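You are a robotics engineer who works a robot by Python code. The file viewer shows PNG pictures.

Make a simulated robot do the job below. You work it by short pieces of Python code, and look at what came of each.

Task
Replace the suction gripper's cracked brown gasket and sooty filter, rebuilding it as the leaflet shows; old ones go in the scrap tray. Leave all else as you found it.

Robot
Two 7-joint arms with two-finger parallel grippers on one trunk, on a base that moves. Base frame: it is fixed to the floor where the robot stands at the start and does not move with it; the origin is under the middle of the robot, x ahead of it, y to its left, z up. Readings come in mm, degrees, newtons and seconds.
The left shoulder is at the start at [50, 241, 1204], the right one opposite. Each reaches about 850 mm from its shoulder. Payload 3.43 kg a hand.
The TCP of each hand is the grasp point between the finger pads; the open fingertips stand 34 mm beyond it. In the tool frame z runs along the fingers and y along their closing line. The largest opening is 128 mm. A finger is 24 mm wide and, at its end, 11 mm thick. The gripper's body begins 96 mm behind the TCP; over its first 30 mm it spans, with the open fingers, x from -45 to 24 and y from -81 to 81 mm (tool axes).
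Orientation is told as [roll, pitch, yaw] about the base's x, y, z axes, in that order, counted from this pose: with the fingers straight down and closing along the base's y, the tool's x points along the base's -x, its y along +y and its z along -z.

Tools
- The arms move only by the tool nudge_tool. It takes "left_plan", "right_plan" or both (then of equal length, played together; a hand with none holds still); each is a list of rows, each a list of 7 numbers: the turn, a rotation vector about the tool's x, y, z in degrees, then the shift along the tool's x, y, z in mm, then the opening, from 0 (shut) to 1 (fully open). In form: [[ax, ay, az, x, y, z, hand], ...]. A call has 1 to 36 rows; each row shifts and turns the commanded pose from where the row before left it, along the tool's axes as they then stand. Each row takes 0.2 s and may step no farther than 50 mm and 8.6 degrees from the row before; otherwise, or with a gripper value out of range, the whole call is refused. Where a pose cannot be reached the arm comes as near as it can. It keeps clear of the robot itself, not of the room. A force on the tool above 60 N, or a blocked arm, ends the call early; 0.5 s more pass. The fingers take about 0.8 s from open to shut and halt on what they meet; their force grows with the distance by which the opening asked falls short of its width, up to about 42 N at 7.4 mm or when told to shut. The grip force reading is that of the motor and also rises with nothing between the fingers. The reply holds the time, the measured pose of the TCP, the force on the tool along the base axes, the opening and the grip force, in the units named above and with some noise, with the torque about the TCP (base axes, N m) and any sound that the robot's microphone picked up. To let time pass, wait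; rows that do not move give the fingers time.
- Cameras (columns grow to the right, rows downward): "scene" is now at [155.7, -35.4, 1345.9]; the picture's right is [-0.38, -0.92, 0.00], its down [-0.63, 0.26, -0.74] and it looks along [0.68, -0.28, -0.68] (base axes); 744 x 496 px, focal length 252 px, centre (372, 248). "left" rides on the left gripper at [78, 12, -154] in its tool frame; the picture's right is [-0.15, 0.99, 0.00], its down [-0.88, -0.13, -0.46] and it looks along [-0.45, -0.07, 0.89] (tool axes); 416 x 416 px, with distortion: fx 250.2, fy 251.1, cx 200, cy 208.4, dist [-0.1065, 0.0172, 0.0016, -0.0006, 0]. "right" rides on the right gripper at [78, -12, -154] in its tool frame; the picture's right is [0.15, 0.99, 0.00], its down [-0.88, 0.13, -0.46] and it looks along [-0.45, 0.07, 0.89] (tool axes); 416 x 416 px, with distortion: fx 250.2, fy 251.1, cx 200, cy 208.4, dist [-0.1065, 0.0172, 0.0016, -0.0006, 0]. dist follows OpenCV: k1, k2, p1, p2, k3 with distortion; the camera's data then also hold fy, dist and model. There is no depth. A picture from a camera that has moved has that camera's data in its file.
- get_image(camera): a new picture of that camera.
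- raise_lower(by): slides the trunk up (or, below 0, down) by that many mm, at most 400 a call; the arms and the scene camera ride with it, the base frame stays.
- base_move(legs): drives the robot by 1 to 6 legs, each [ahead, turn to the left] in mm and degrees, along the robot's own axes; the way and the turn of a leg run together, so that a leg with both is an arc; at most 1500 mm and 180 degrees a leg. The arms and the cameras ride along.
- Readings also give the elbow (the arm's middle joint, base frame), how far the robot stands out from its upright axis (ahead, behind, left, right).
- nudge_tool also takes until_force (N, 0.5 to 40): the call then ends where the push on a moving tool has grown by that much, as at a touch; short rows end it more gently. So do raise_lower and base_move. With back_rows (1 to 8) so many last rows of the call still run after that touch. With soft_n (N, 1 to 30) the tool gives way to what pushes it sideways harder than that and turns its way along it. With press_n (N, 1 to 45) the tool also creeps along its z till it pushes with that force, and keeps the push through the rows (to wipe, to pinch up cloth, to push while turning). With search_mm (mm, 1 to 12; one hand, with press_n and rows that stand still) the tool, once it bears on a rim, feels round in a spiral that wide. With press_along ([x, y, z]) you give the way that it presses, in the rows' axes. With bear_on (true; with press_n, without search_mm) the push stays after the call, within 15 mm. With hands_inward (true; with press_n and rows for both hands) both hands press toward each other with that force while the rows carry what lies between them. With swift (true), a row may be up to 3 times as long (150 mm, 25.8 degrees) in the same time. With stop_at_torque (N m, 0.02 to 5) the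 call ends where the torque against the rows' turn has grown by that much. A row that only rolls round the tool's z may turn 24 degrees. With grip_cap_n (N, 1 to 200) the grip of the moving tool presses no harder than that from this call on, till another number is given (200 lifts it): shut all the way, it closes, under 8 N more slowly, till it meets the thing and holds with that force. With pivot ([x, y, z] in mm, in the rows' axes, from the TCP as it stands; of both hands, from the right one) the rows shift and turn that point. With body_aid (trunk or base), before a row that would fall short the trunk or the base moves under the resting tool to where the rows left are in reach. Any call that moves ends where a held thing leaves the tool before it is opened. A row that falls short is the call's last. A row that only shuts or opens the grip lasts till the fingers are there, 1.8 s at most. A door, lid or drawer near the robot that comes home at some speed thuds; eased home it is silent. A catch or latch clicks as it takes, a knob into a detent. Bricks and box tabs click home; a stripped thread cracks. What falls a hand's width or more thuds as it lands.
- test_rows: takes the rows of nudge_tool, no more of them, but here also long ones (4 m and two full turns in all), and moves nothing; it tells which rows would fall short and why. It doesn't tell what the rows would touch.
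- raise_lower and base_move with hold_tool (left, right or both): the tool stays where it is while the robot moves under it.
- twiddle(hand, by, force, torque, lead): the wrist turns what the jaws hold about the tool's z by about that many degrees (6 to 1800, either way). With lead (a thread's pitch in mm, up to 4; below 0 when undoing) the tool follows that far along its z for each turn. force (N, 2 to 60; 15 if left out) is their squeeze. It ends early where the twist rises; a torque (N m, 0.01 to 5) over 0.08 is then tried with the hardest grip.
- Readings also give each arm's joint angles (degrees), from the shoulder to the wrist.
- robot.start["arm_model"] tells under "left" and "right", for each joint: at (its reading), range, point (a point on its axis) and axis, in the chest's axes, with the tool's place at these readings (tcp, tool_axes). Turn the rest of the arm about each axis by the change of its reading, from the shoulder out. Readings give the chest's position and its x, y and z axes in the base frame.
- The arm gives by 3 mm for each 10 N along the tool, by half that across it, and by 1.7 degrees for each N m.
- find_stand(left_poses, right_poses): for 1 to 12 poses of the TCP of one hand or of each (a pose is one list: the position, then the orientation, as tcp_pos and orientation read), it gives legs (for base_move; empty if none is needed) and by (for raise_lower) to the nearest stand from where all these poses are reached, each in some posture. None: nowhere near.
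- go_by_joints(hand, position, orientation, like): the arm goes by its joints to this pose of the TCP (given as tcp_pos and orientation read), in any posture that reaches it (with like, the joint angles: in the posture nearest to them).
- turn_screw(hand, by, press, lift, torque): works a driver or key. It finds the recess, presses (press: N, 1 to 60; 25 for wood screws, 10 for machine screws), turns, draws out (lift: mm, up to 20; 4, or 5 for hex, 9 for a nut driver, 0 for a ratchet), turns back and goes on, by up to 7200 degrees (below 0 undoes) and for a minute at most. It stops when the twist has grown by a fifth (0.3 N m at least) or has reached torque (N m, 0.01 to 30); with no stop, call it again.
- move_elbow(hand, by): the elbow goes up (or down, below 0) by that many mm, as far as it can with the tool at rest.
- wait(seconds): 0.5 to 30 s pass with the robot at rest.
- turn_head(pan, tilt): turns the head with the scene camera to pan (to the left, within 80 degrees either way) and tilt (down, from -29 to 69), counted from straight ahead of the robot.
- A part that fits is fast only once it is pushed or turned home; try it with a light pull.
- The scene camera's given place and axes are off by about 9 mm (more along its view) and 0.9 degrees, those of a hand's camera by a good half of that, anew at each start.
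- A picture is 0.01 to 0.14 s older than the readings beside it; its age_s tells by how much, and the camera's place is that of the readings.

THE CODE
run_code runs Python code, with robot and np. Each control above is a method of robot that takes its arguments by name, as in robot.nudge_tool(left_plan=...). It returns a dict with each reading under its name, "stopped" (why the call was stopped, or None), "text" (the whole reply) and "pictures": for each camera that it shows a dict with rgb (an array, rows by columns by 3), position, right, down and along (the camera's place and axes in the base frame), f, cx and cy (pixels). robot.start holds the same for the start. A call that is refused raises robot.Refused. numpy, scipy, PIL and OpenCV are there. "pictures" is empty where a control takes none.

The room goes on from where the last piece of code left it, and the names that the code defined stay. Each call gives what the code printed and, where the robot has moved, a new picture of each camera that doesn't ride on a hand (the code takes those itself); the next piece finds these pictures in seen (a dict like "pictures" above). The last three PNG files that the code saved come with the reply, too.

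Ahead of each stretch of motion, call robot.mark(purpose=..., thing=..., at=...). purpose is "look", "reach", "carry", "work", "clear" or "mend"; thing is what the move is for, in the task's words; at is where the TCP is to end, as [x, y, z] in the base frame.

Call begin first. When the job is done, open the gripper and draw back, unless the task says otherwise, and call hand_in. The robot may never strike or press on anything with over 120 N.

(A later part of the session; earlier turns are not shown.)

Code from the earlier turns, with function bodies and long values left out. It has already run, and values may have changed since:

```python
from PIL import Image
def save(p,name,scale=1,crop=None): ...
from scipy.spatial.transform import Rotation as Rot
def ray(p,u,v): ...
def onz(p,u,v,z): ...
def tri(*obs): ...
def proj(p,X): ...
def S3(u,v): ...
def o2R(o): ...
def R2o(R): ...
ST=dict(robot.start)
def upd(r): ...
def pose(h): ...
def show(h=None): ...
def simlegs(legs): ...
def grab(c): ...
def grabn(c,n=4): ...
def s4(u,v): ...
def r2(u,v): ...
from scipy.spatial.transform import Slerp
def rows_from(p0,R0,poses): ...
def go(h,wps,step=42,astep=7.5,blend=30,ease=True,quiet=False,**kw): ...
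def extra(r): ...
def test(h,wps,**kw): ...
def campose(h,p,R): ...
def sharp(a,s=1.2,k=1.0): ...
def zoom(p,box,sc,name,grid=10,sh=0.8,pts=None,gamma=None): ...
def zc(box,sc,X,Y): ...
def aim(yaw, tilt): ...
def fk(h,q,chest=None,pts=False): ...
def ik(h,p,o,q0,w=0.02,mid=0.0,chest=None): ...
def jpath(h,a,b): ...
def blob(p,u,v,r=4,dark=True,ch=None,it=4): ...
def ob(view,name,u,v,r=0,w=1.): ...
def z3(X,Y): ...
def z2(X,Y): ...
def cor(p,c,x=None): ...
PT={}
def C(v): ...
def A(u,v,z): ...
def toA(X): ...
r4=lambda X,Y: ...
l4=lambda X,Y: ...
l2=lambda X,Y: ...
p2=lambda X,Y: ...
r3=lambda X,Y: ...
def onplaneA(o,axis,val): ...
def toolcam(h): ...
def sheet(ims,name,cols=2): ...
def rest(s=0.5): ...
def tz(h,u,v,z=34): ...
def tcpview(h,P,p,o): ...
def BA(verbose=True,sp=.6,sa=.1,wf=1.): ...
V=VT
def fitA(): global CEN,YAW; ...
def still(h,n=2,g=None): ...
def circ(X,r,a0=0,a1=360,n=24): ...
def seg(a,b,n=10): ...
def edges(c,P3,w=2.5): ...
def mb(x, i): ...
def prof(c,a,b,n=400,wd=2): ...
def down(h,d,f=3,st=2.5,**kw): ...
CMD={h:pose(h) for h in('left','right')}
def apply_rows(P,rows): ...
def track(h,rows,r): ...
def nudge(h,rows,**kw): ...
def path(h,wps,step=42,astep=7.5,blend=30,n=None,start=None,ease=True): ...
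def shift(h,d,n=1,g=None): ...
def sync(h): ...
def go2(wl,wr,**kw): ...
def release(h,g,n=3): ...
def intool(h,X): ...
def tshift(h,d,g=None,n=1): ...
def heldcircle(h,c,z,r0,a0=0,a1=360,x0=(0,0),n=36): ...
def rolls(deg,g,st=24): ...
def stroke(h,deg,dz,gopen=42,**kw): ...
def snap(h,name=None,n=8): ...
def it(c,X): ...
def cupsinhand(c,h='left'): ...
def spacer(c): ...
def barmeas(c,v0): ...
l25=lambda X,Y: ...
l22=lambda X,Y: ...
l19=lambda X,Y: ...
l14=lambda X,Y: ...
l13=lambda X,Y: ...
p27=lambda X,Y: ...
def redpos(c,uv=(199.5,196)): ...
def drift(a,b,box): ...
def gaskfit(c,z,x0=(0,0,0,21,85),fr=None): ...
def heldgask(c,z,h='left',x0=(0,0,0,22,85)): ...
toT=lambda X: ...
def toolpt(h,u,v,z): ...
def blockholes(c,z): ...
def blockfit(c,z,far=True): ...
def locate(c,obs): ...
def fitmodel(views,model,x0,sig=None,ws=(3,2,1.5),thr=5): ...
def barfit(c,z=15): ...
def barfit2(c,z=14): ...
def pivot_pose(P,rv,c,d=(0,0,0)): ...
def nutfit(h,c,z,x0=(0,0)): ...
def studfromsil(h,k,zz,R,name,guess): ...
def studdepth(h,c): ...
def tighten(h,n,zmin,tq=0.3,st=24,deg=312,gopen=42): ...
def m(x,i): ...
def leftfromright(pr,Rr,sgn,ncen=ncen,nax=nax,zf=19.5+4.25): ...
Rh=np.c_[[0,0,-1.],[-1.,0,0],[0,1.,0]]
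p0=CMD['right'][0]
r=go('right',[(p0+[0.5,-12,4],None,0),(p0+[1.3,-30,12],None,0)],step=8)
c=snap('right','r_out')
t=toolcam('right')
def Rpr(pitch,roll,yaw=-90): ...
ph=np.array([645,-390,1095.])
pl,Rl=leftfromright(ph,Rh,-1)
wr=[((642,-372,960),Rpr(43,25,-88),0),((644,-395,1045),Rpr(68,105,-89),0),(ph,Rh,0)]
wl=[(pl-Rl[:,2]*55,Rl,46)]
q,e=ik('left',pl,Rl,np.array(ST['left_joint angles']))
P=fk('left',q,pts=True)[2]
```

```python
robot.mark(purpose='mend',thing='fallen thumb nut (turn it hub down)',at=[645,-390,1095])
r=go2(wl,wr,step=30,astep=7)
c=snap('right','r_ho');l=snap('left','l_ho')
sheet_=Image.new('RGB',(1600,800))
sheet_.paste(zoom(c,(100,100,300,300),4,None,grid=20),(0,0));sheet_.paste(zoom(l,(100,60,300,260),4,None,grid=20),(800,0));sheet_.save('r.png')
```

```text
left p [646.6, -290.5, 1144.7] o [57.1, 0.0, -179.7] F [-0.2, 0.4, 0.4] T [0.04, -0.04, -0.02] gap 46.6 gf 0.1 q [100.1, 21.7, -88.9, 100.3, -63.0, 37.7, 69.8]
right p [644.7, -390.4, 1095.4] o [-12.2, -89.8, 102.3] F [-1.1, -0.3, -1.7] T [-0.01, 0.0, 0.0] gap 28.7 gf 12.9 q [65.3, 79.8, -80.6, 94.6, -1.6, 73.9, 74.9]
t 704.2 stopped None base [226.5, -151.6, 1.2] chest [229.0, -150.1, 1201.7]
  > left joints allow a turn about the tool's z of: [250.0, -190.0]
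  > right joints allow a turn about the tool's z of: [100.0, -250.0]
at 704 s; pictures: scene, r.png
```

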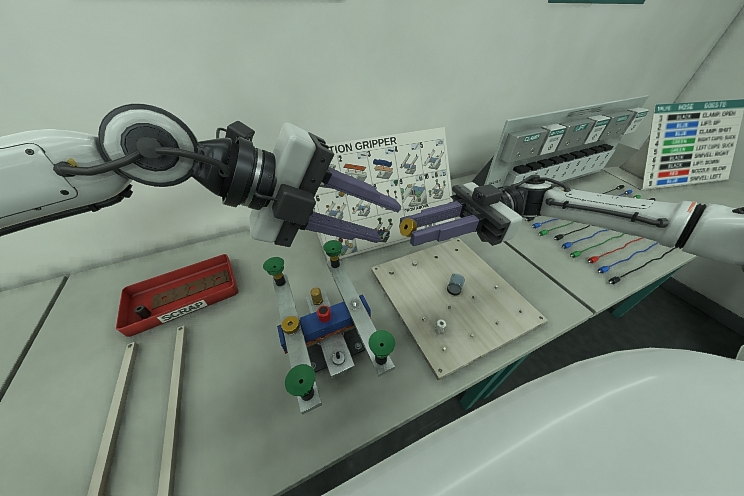

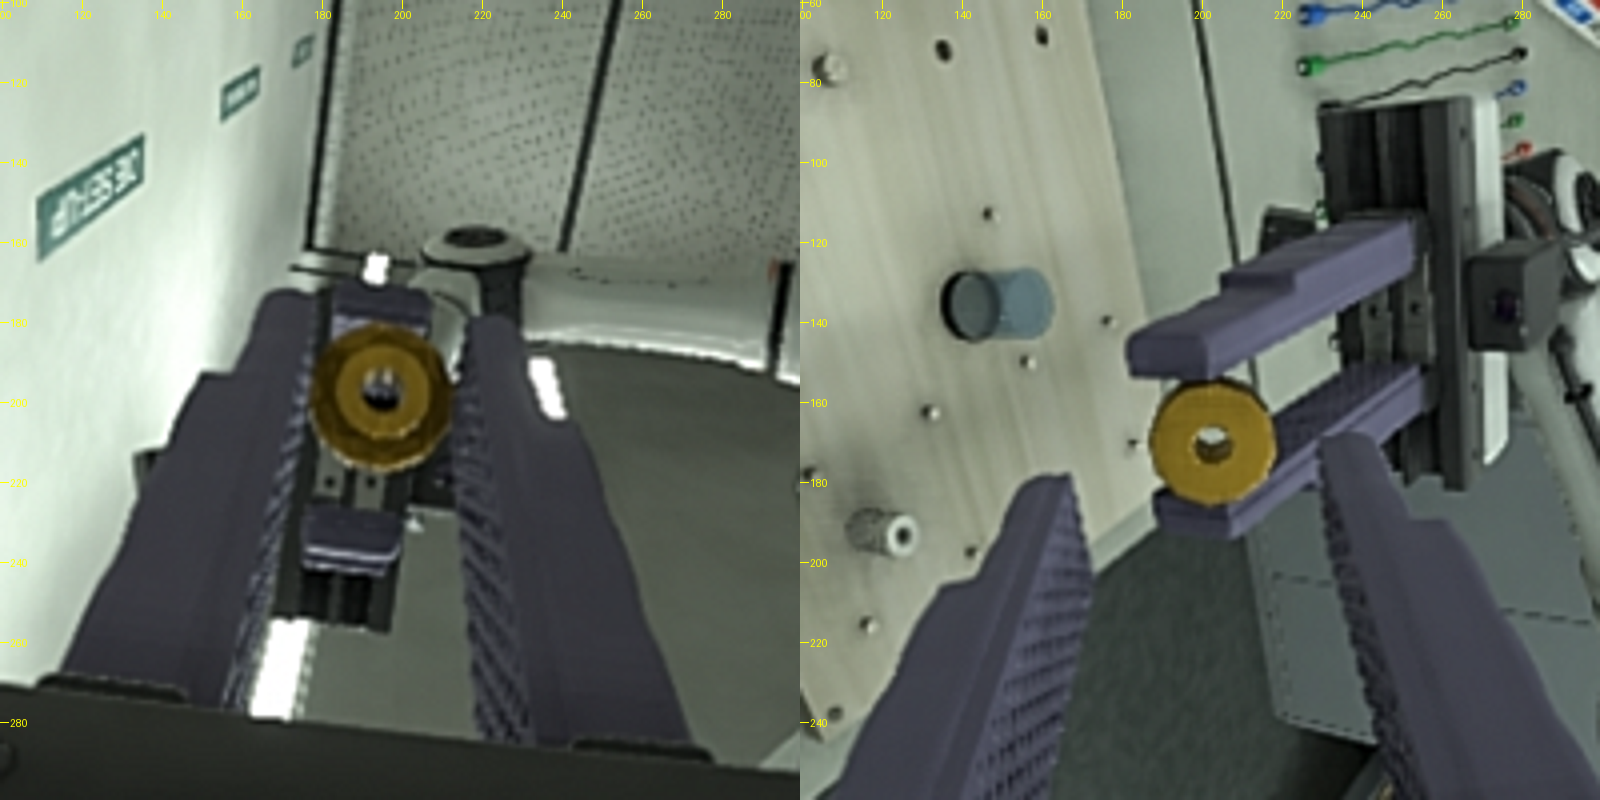

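```python
cg=C('r_grip');pg,Rg=V['r_grip'][1]['tcp']
co=C('r_out');t=toolcam('right');t['rgb']=co['rgb']
# nut in the right tool frame: plane from the pick
nax2=Rg.T@[0,0,1.]; e1=np.array([-nax2[2],0,nax2[0]]);e1/=np.linalg.norm(e1);e2=np.cross(nax2,e1)
o0=Rg.T@(np.array([641.2,-281.1,850])-np.array([641.2,-292.7,885.6]))
def ring(o,r,e1,e2,a0=0,a1=360,n=36): return np.array([o+r*(np.cos(a)*e1+np.sin(a)*e2) for a in np.radians(np.linspace(a0,a1,n))])
xf=fitmodel([t],lambda x,i:[ring(o0+x[0]*e1+x[1]*e2+14*nax2,x[2],e1,e2)],[0,0,4.2],sig=[3,3,1]);print('hole',xf[:2])
o1=o0+xf[0][0]*e1+xf[0][1]*e2
print('flat face centre in right tool',o1.round(2),'axis',nax2.round(3))
t['rgb']=c['rgb'];print('now',fitmodel([t],lambda x,i:[ring(o0+x[0]*e1+x[1]*e2+14*nax2,x[2],e1,e2)],[*xf[0]],sig=[3,3,1])[:2])
pr,Rr=pose('right');pL,RL=pose('left')
face=pr+Rr@o1;fl=RL.T@(face-pL);print('kinematic: in left tool',fl.round(2),'axis',(RL.T@Rr@nax2).round(3))
tl=toolcam('left');tl['rgb']=l['rgb']
for dz in(-2,0,2):
    z=fl[2]+dz;uv=(202.8,169.8);X=toolpt('left',*uv,z)
    print(round(z,1),heldcircle('left',l,z,4.2,0,360,x0=X[:2])[:2],heldcircle('left',l,z,14.6,100,260,x0=X[:2])[:2])
zoom(l,(175,140,235,200),14,'l.png',grid=10,pts=np.array([proj(tl,p) for p in list(circ(fl,14.6,0,360,36))+list(circ(fl,4.2,0,360,18))]))
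```

```text
hole (array([-1.244,  0.492,  4.28 ]), 0.1)
flat face centre in right tool [-10.66   0.12  35.51] axis [ 0.543 -0.    -0.84 ]
now (array([-1.195,  0.73 ,  4.039]), 0.29)
kinematic: in left tool [-2.42  2.4  75.08] axis [-0.003  0.003  1.   ]
73.1 (array([-0.258,  1.972,  4.084]), 0.29) (array([-0.024,  2.357, 14.849]), 0.19)
75.1 (array([-0.898,  1.863,  4.091]), 0.31) (array([-0.71 ,  2.272, 14.962]), 0.18)
77.1 (array([0.814, 2.333, 2.132]), 0.32) (array([-1.395,  2.204, 15.091]), 0.2)
at 704 s; pictures: l.png
```

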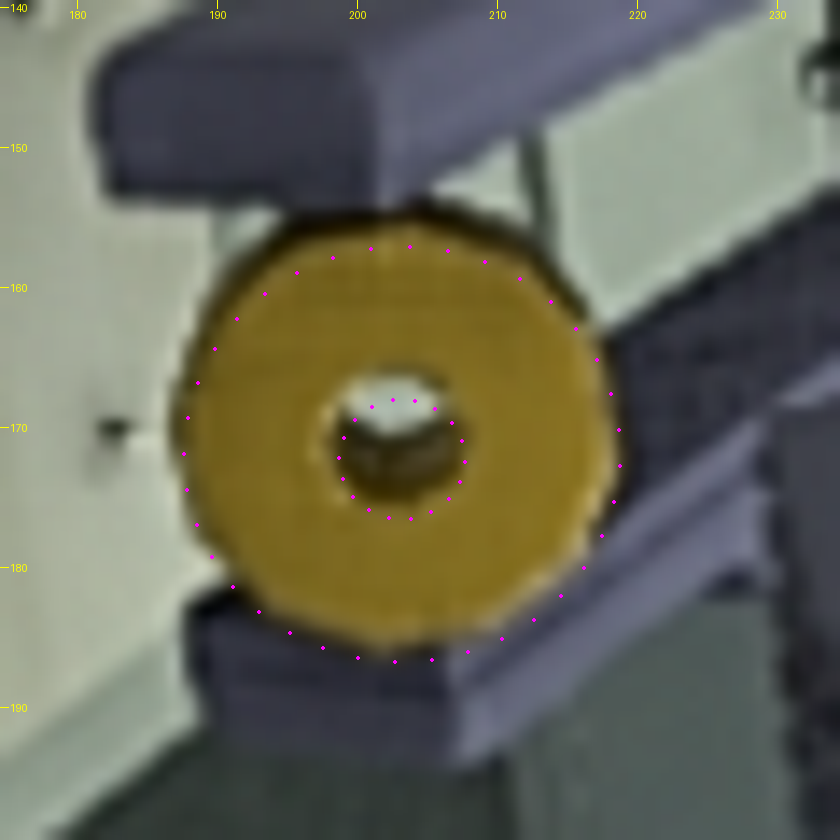

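```python
tr=toolcam('right');tr['rgb']=c['rgb']
L2R=lambda X:Rr.T@(pL+RL@np.array(X,float)-pr)
pts=[proj(tr,L2R([x,y,z])) for x in(-12,12) for y in(-34.3,-23.3,23.3,34.3) for z in (34,)]
print(np.round(pts,1))
zoom(c,(165,160,225,250),11,'r.png',grid=10,pts=np.array(pts),gamma=.7)
# radial profile of the flat face in the left camera
from scipy.ndimage import map_coordinates
a=l['rgb'].astype(float);ch=a[...,0]-a[...,2]
cen=np.array([-0.85,2.0,75.08]);A_=np.arange(0,360,3.);rr=np.arange(12,18,.05);R_=[]
for an in A_:
    P=np.array([proj(tl,cen+[r*np.cos(np.radians(an)),r*np.sin(np.radians(an)),0]) for r in rr])
    v=map_coordinates(ch,[P[:,1],P[:,0]],order=3);R_.append(rr[np.argmin(np.gradient(v))])
R_=np.array(R_);F=np.sum((R_-R_.mean())*np.exp(1j*12*np.radians(A_)))/len(A_)*2
print('12-fold amp',abs(F).round(3),'vertex at',(np.degrees(np.angle(F))/12).round(1),'mean r',R_.mean().round(2))
F1=np.sum((R_-R_.mean())*np.exp(1j*np.radians(A_)))/len(A_)*2;print(F1.round(2))
```

```text
[[206.2 171.2]
 [204.8 181.7]
 [199.  227.4]
 [197.6 238.4]
 [182.9 167.9]
 [181.4 178.3]
 [175.  224.2]
 [173.5 235.3]]
12-fold amp 0.107 vertex at 12.9 mean r 14.57
(-0.14+0.36j)
at 704 s; pictures: r.png
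```

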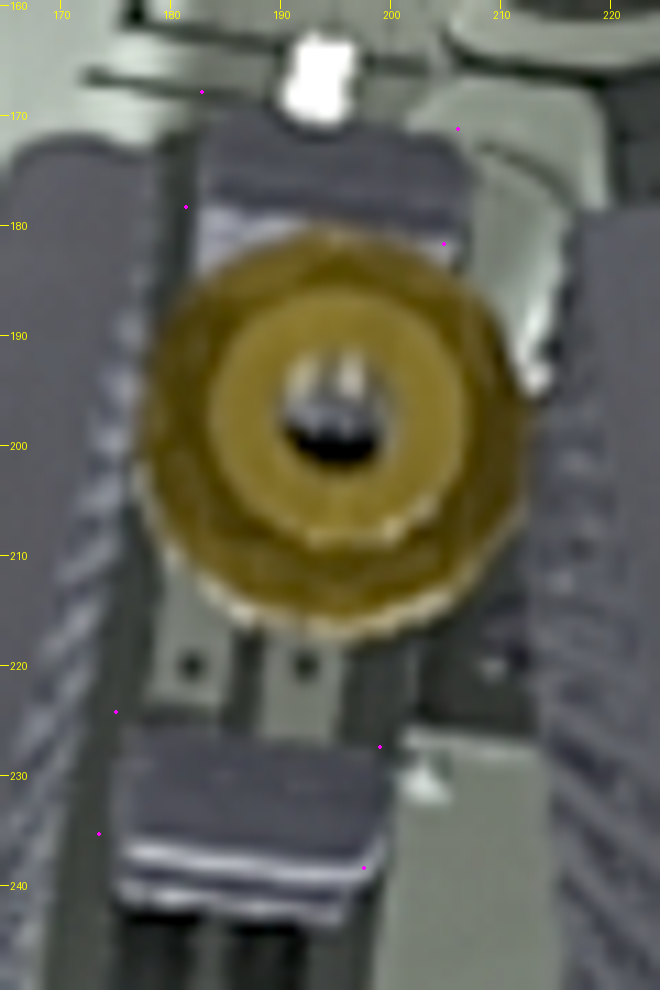

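```python
Rz=lambda a:Rot.from_euler('z',a,degrees=True).as_matrix()
pc,Rc=CMD['left']
pt=pL+RL@np.array([-1.0,2.1,75.3-19.5]); print(pc.round(1),pL.round(1),pt.round(1))
Rt=Rc@Rz(-3.5)
test('left',[(pt,Rt,40)],step=14)
```

```text
[ 645.  -291.4 1145.8] [ 646.6 -290.5 1144.7] [ 645.9 -338.5 1116.2]
5 rows: every row is in reach
at 704 s; pictures: scene
```

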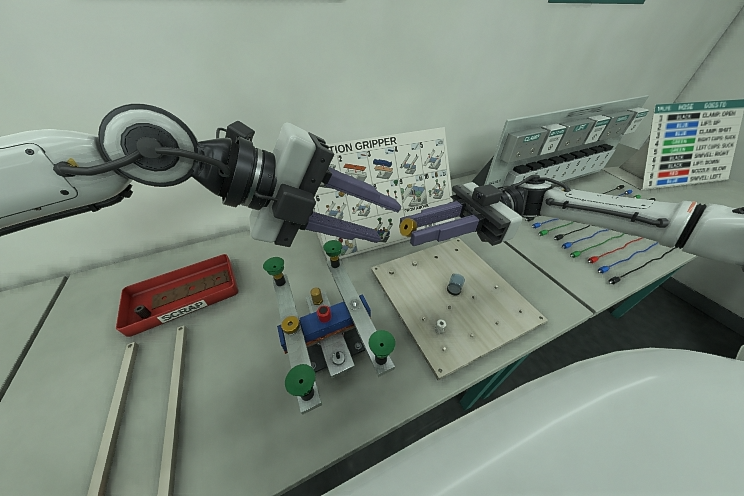

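```python
robot.mark(purpose='mend',thing='thumb nut handover',at=[float(v) for v in pt])
r=go('left',[(pt+[-0.5,0,0.3],Rt,40)],step=14,until_force=4);show('right')
c=snap('right','r_ho2');l=snap('left','l_ho2')
def hopic():
    sh=Image.new('RGB',(1600,800))
    sh.paste(zoom(c,(145,145,245,245),8,None,grid=10,gamma=.8),(0,0));sh.paste(zoom(l,(150,140,250,240),8,None,grid=10),(800,0));sh.save('r.png')
hopic()
pr,Rr=pose('right');pL,RL=pose('left');fl=RL.T@(pr+Rr@o1-pL);print('kin',fl.round(2),(RL.T@Rr@nax2).round(3))
print(heldcircle('left',l,19.5,4.2,100,260,x0=(0,0))[:2],heldcircle('left',l,19.5,14.6,100,260,x0=(0,0))[:2])
```

```text
left p [646.3, -338.3, 1115.3] o [56.8, -2.7, -177.8] F [-0.1, -0.3, -0.6] T [0.0, 0.02, 0.02] gap 40.7 gf 0.0 q [99.2, 13.3, -92.9, 95.1, -66.1, 32.8, 75.2]
t 706.8 stopped None base [226.5, -151.6, 1.2] chest [229.0, -150.2, 1201.7]
  > left joints allow a turn about the tool's z of: [250.0, -190.0]
right p [644.8, -390.5, 1095.2] o [-16.5, -89.8, 106.5] F [0.1, -0.4, -0.1] T [-0.03, -0.02, -0.03] gap 28.7 gf 12.4 q [65.3, 79.8, -80.6, 94.5, -1.6, 74.0, 74.9]
t 706.8 stopped None base [226.5, -151.6, 1.2] chest [229.0, -150.2, 1201.7]
kin [-1.81  1.   19.17] [-0.006  0.008  1.   ]
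(array([-1.662,  1.511,  4.485]), 0.08) (array([-1.96 ,  1.624, 14.424]), 0.11)
at 707 s; pictures: scene, r.png
```

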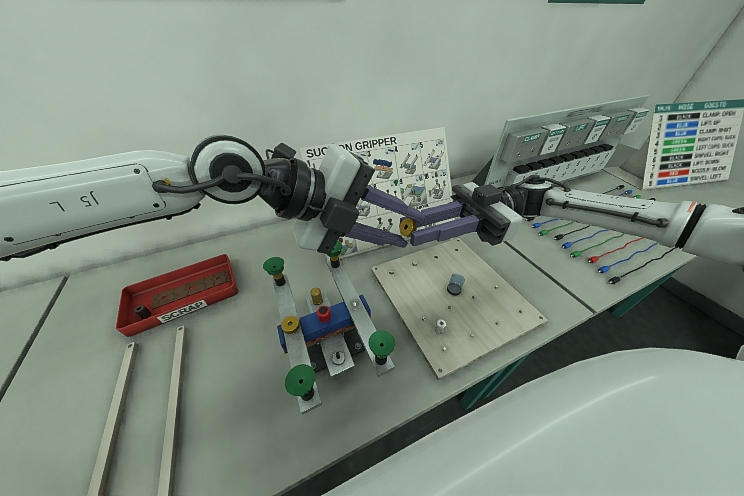

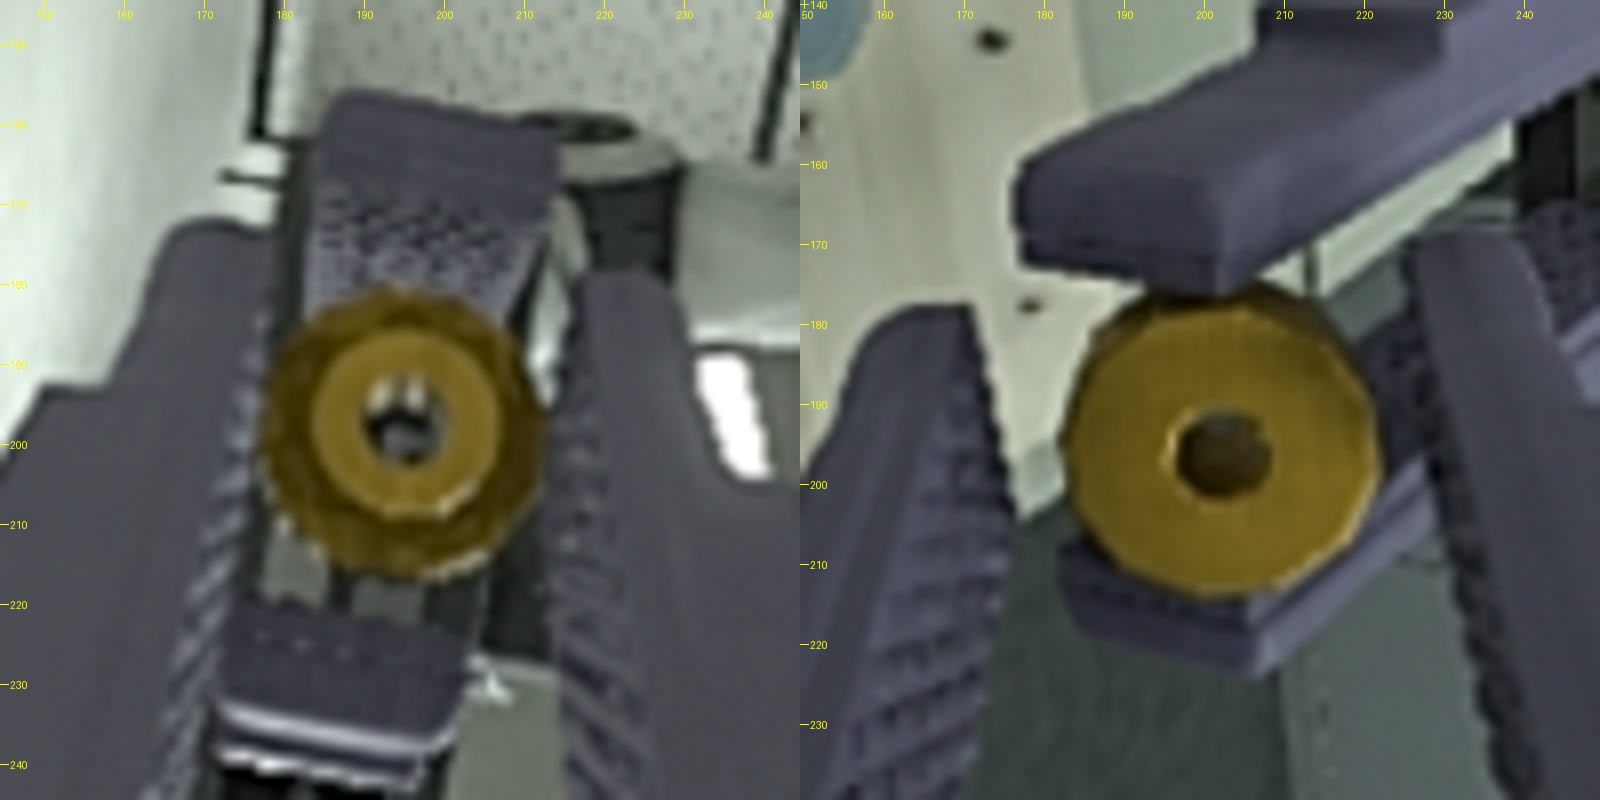

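```python
tr['rgb']=c['rgb']
L2R=lambda X:Rr.T@(pL+RL@np.array(X,float)-pr)
pts=[proj(tr,L2R([x,y,z])) for x in(-12,12) for y in(-31.35,-20.35,20.35,31.35) for z in (34,)]
print(np.round(pts,1))
zoom(c,(160,150,225,250),11,'r.png',grid=10,pts=np.array(pts),gamma=.7)
tl['rgb']=l['rgb']
R2L=lambda X:RL.T@(pr+Rr@np.array(X,float)-pL)
pts=[proj(tl,R2L([x,y,z])) for x in(-12,12) for y in(-25.35,-14.35,14.35,25.35) for z in (34,)]
zoom(l,(165,150,235,235),12,'l.png',grid=10,pts=np.array(pts),gamma=.7)
```

```text
[[215.2 160.2]
 [212.8 173.3]
 [203.5 223.9]
 [200.8 238. ]
 [185.8 154.2]
 [183.1 167.3]
 [172.9 218. ]
 [170.1 232.1]]
at 707 s; pictures: r.png, l.png
```

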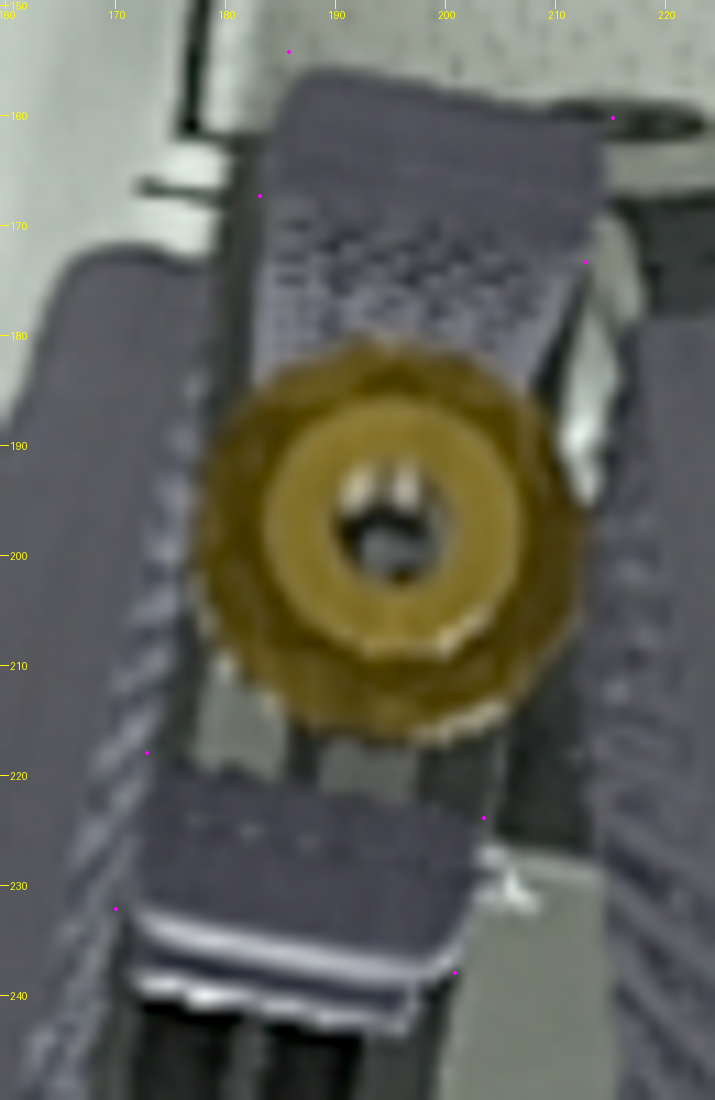

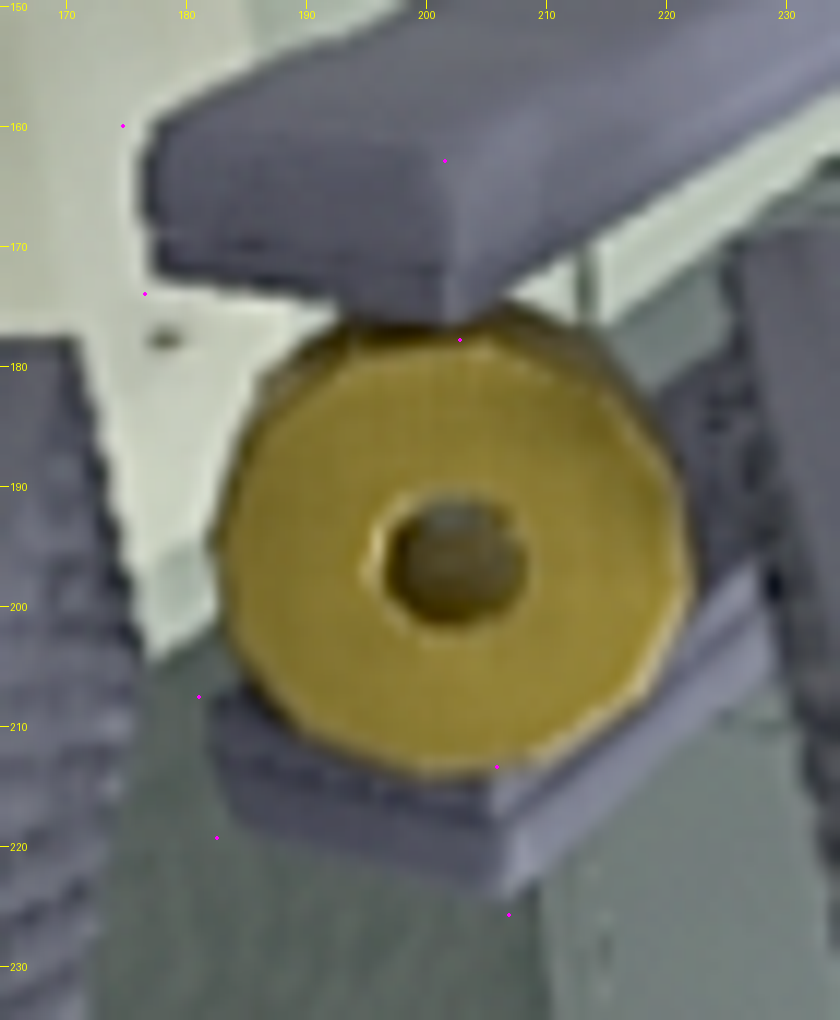

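```python
r=nudge('left',tshift('left',[-1.7,1.6,0],34));show('left')
c=snap('right','r_ho3');l=snap('left','l_ho3');hopic()
pr,Rr=pose('right');pL,RL=pose('left');fl=RL.T@(pr+Rr@o1-pL);print('kin',fl.round(2),(RL.T@Rr@nax2).round(3))
print(heldcircle('left',l,19.5,4.2,100,260,x0=(0,0))[:2],heldcircle('left',l,19.5,14.6,100,260,x0=(0,0))[:2])
```

```text
left p [644.0, -339.0, 1117.1] o [57.2, -3.0, -177.9] F [-0.1, -0.7, 0.9] T [-0.01, 0.0, 0.0] gap 34.4 gf 0.0 q [99.0, 13.4, -92.7, 95.3, -66.0, 32.6, 75.2]
t 707.6 stopped None base [226.5, -151.6, 1.2] chest [228.9, -150.1, 1201.7]
kin [ 0.52 -0.92 19.45] [-0.     0.002  1.   ]
(array([-0.3  , -0.631,  4.548]), 0.02) (array([-0.576, -0.594, 14.423]), 0.2)
at 708 s; pictures: scene, r.png
```

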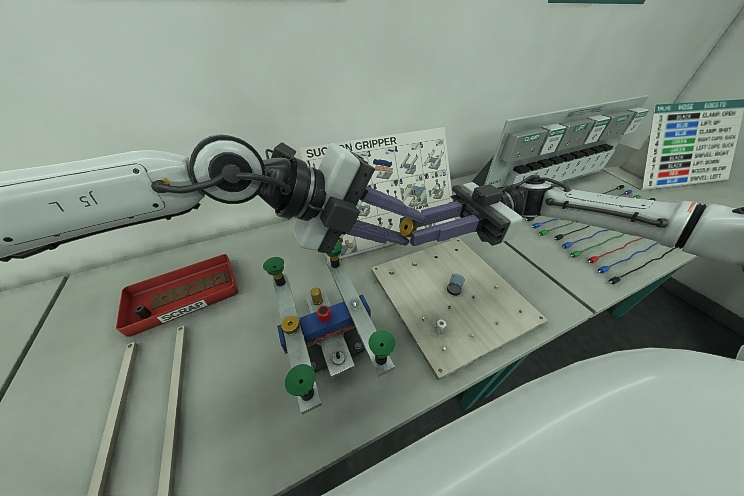

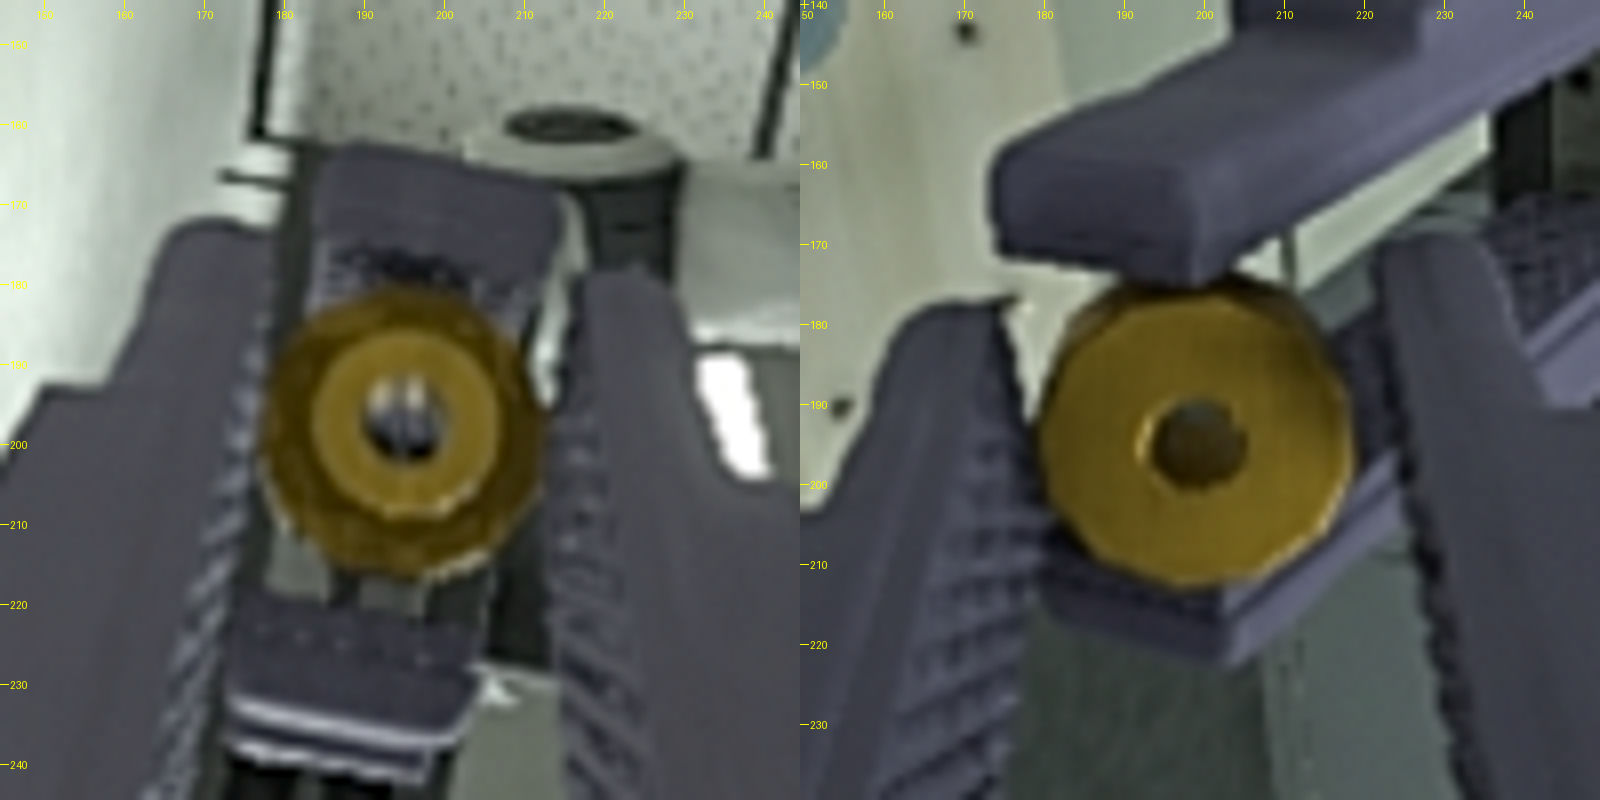

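```python
r=nudge('left',still('left',1,0),grip_cap_n=20);show();extra(r)
c=snap('right','r_ho4');l=snap('left','l_ho4');hopic()
print(heldcircle('left',l,19.5,4.2,100,260,x0=(0,0))[:2],heldcircle('left',l,19.5,14.6,130,230,x0=(0,0))[:2])
```

```text
left p [643.7, -339.1, 1116.6] o [57.3, -2.8, -177.8] F [0.8, 0.5, -0.1] T [0.01, -0.05, -0.01] gap 27.2 gf 20.4 q [99.2, 13.3, -92.9, 95.4, -66.2, 32.4, 75.5]
right p [644.4, -390.6, 1095.3] o [-3.3, -89.7, 93.8] F [0.2, -0.1, -0.2] T [0.0, 0.06, 0.03] gap 27.7 gf 12.2 q [65.4, 79.7, -80.6, 94.4, -1.7, 74.2, 75.0]
t 709.7 stopped None base [226.5, -151.6, 1.2] chest [228.9, -150.1, 1201.7]
  > left joints allow a turn about the tool's z of: [250.0, -190.0]
(array([-0.595,  0.323,  4.528]), 0.09) (array([-0.986,  0.373, 14.242]), 0.13)
at 710 s; pictures: scene, r.png
```

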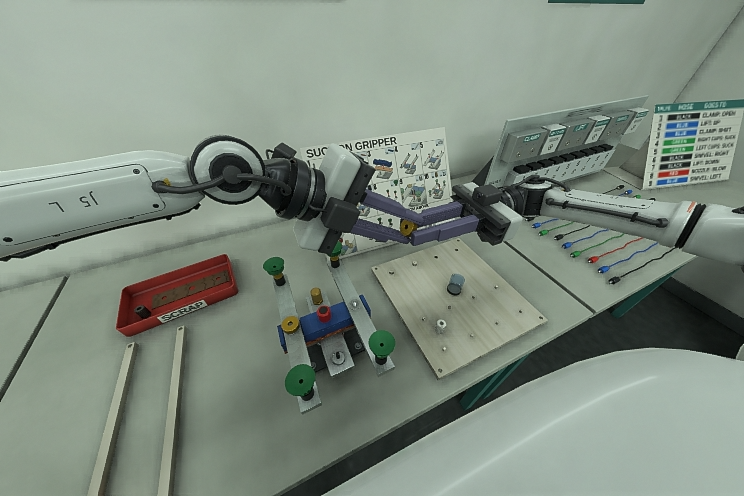

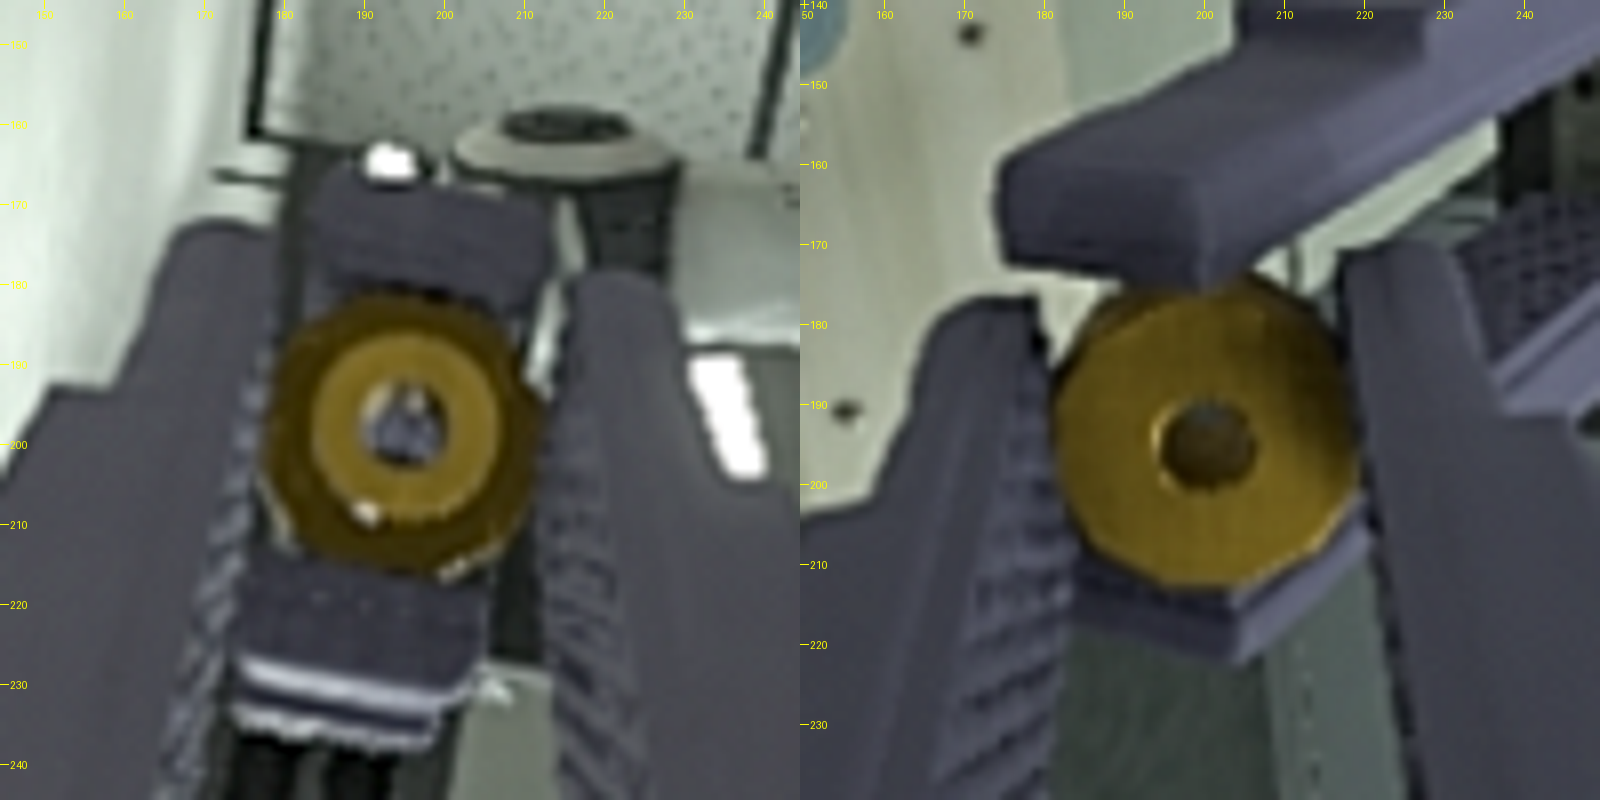

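```python
robot.mark(purpose='mend',thing='thumb nut handover',at=[645,-390,1095])
r=release('right',40);show();extra(r)
c=snap('right','r_ho5');l=snap('left','l_ho5');hopic()
print(heldcircle('left',l,19.5,4.2,100,260,x0=(0,0))[:2],heldcircle('left',l,19.5,14.6,130,230,x0=(0,0))[:2])
pc,Rc=CMD['left']
Rst=o2R([0,0,255])
Rmid=Slerp([0,1],Rot.from_matrix([Rc,Rst]))
wl=[(pc-Rc[:,2]*25,Rc,0),((641,-268,1075),Rmid(.75).as_matrix(),0),((640.2,-257.5,1035),Rst,0),((640.2,-257.5,1003),Rst,0)]
wr=[((645,-425,1092),Rh,40),((590,-480,1030),Rpr(25,110),38),((572,-490,1000),Rpr(0,87),36)]
test('left',wl);test('right',wr)
```

```text
left p [643.4, -339.6, 1117.4] o [57.2, -2.9, -177.9] F [-0.9, 1.0, -0.5] T [0.0, -0.01, -0.05] gap 27.2 gf 20.1 q [99.2, 13.3, -92.9, 95.4, -66.2, 32.4, 75.5]
right p [644.6, -390.7, 1095.3] o [-1.6, -89.7, 91.8] F [0.0, -0.3, 0.0] T [0.02, 0.04, 0.0] gap 39.5 gf 0.1 q [65.4, 79.7, -80.6, 94.4, -1.7, 74.2, 75.0]
t 710.5 stopped None base [226.5, -151.6, 1.2] chest [228.9, -150.1, 1201.7]
  > right joints allow a turn about the tool's z of: [100.0, -250.0]
(array([-0.57 ,  0.371,  4.548]), 0.1) (array([-0.963,  0.255, 14.298]), 0.11)
15 rows: every row is in reach
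19 rows: every row is in reach
at 711 s; pictures: scene, r.png
```

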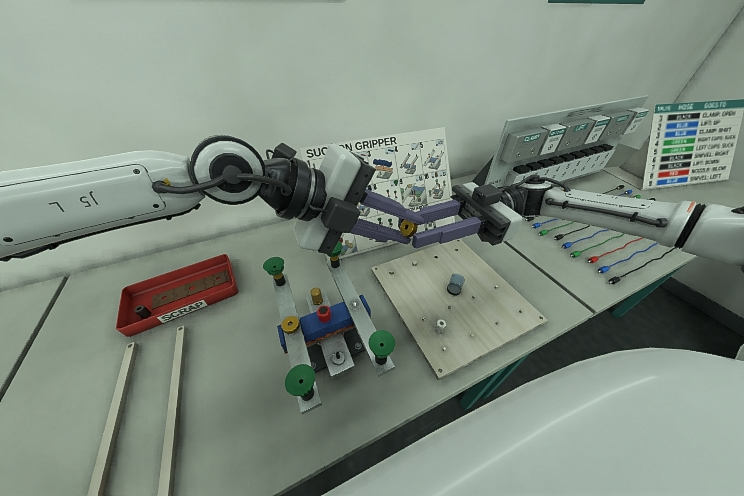

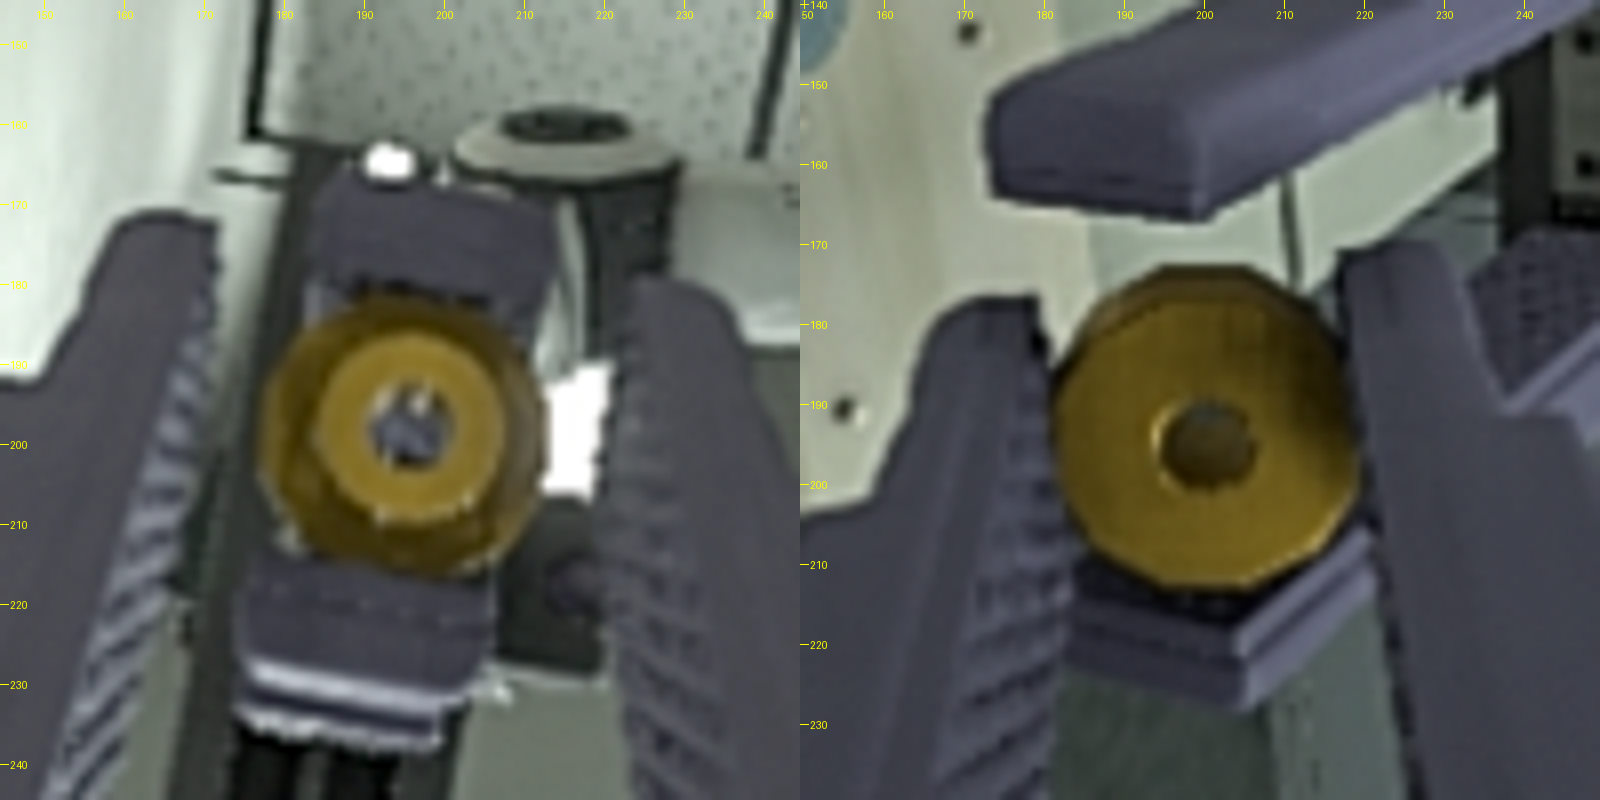

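```python
def hubfit(name):
    k=C(name);t=toolcam('right');t['rgb']=k['rgb']
    out=[]
    for zz,r0,a0,a1 in((14,4.3,0,360),(14,8.7,0,360)):
        x=fitmodel([t],lambda x,i:[ring(o1+x[0]*e1+x[1]*e2+zz*nax2,x[2],e1,e2,a0,a1)],[0,0,r0],sig=[3,3,1]);out.append((x[0].round(2),x[1]))
    x=fitmodel([t],lambda x,i:[ring(o1+x[0]*e1+x[1]*e2+6*nax2,x[2],e1,e2,55,125,14),ring(o1+x[0]*e1+x[1]*e2+6*nax2,x[2],e1,e2,235,305,14)],[0,0,14.5],sig=[.1,3,1]);out.append((x[0].round(2),x[1]))
    return out
for n in('r_out','r_ho2','r_ho3','r_ho4','r_ho5'): print(n,hubfit(n))
sh=Image.new('RGB',(1500,1500))
for i,(n,hh,b) in enumerate([('r_ho3','right',(170,173,220,223)),('r_ho5','right',(170,173,220,223)),('l_ho3','left',(174,169,224,219)),('l_ho5','left',(175,169,225,219))]):
    sh.paste(zoom(C(n),b,15,None,grid=10,gamma=.7),(750*(i%2),750*(i//2)))
sh.save('r.png')
```

```text
r_out [(array([-0.  , -0.  ,  4.28]), 0.1), (array([-0.13,  0.18,  8.19]), 0.12), (array([ 0.05,  0.15, 14.66]), 0.2)]
r_ho2 [(array([-1.46,  0.2 ,  3.2 ]), 0.26), (array([-0.16, -0.14,  9.18]), 0.12), (array([ 0.1 ,  0.13, 14.77]), 0.39)]
r_ho3 [(array([0.  , 0.12, 4.14]), 0.2), (array([-0.14, -0.15,  9.19]), 0.1), (array([ 0.08,  0.1 , 14.73]), 0.37)]
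r_ho4 [(array([-0.47,  0.01,  4.32]), 0.18), (array([-0.55, -0.03,  9.23]), 0.09), (array([-0.01, -0.26, 14.55]), 0.33)]
r_ho5 [(array([-0.9 , -0.86,  3.76]), 0.38), (array([-0.57, -0.62,  9.22]), 0.11), (array([-0.56, -0.46, 15.07]), 0.2)]
at 711 s; pictures: r.png
```

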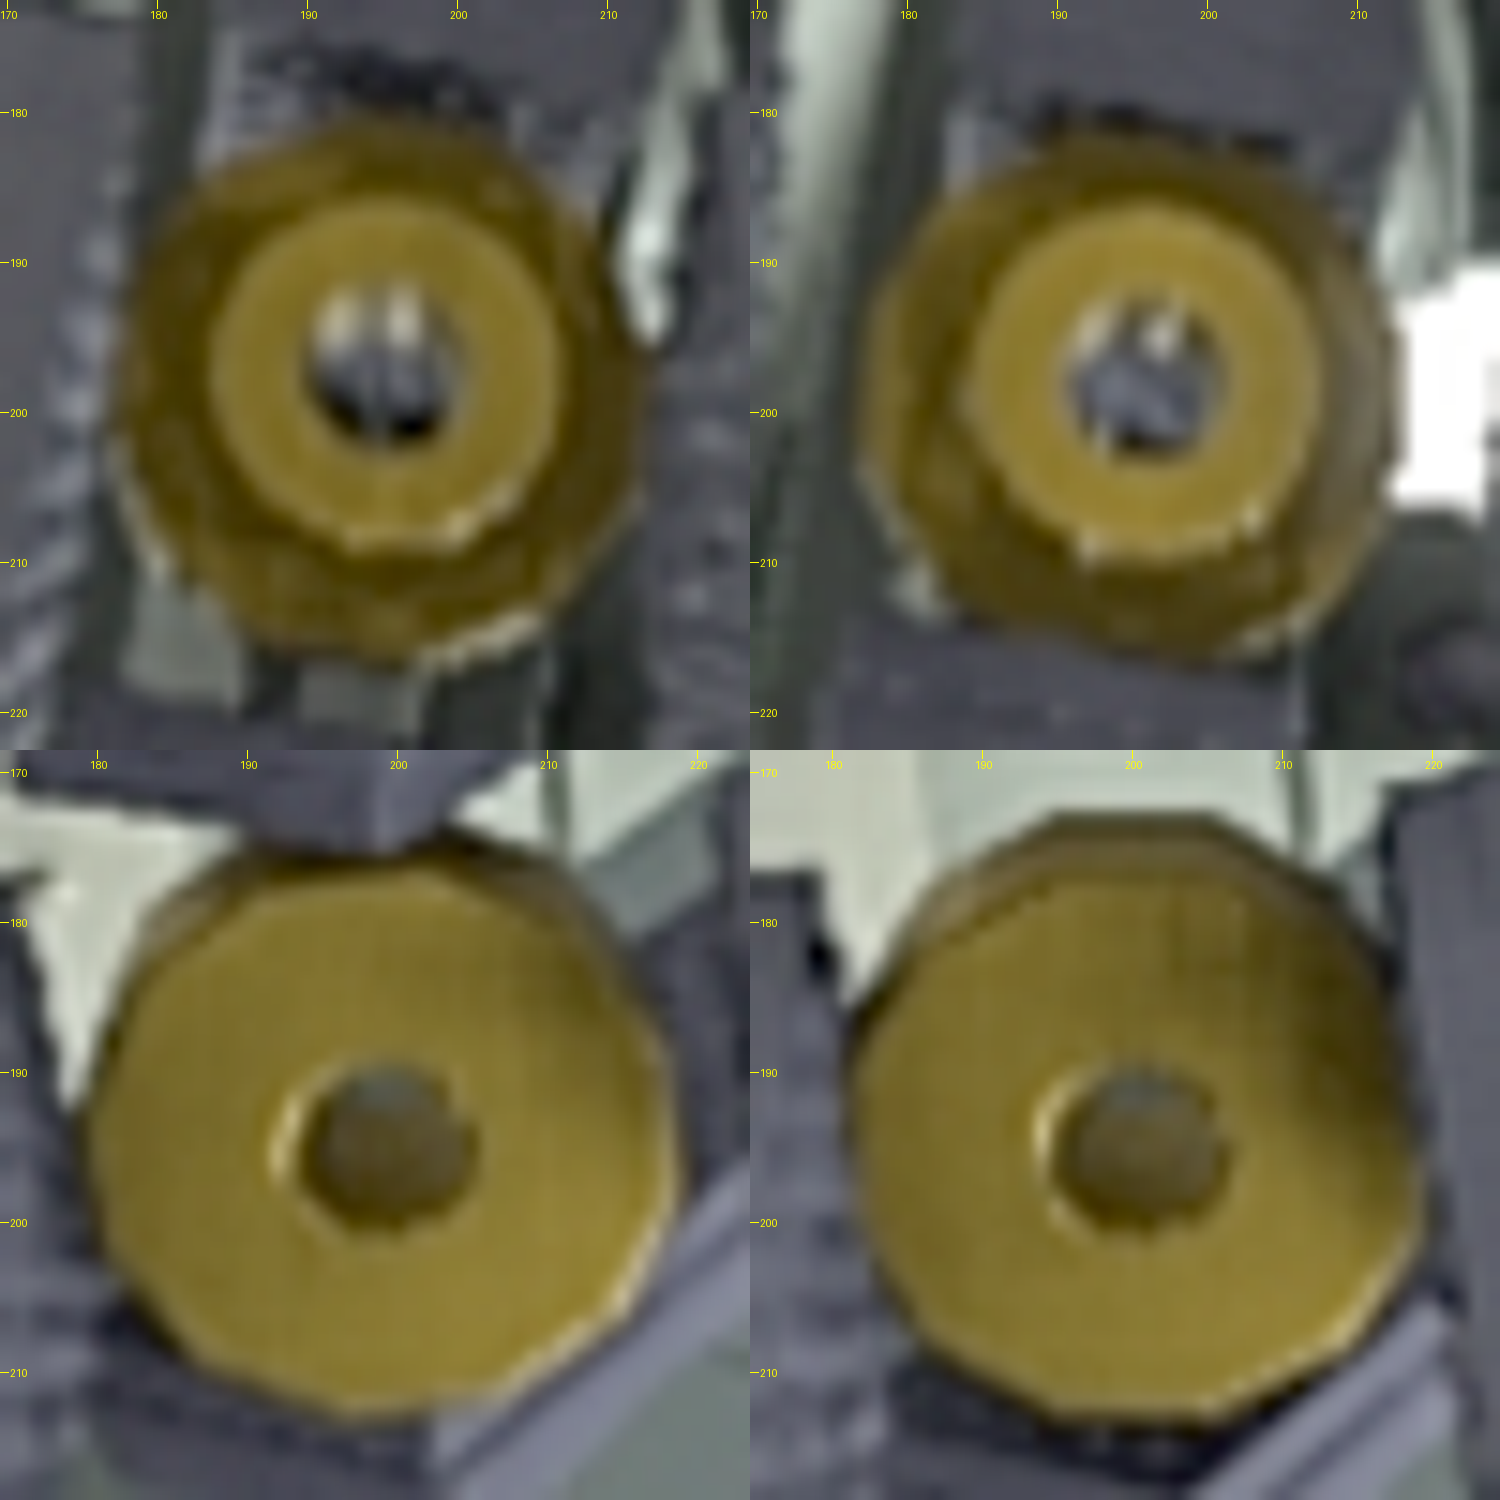

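```python
robot.mark(purpose='carry',thing='right thumb nut',at=[640,-257,1030])
off=Rst@np.array([-0.6,0.35,0]); tgt=PT['stR'][:2]-off[:2]; print(tgt)
wl=[(pc-Rc[:,2]*25,Rc,0),((641,-268,1075),Rmid(.75).as_matrix(),0),((*tgt,1030),Rst,0)]
r=go2(wl,wr,step=30)
l=snap('left','l_sR1');tl['rgb']=l['rgb']
print(heldcircle('left',l,19.5,4.2,100,260,x0=(0,0))[:2],heldcircle('left',l,19.5,14.6,130,230,x0=(0,0))[:2])
zoom(l,(110,20,310,220),5,'l.png',grid=20,pts=np.array([proj(l,PT[k]) for k in('stR','sil','red')]))
```

```text
[ 640.05329672 -256.78244655]
left p [639.1, -256.9, 1028.0] o [0.1, 0.0, -104.9] F [-0.1, -0.2, -0.4] T [-0.02, -0.02, 0.0] gap 27.2 gf 19.9 q [121.7, -13.1, -116.2, 74.4, -49.0, 70.8, 146.5]
right p [572.9, -490.5, 1001.5] o [-0.1, -0.2, -176.7] F [-0.2, 0.9, -0.7] T [0.01, 0.01, 0.02] gap 36.9 gf 0.0 q [78.0, 82.1, -69.8, 127.1, -86.1, 97.7, 43.2]
t 714.8 stopped None base [226.5, -151.6, 1.2] chest [228.9, -149.9, 1201.7]
  > left joints allow a turn about the tool's z of: [320.0, -20.0]
  > right joints allow a turn about the tool's z of: [120.0, -210.0]
(array([-0.67 , -0.277,  4.209]), 0.03) (array([ 1.028, -0.38 , 15.469]), 0.25)
at 715 s; pictures: scene, l.png
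```

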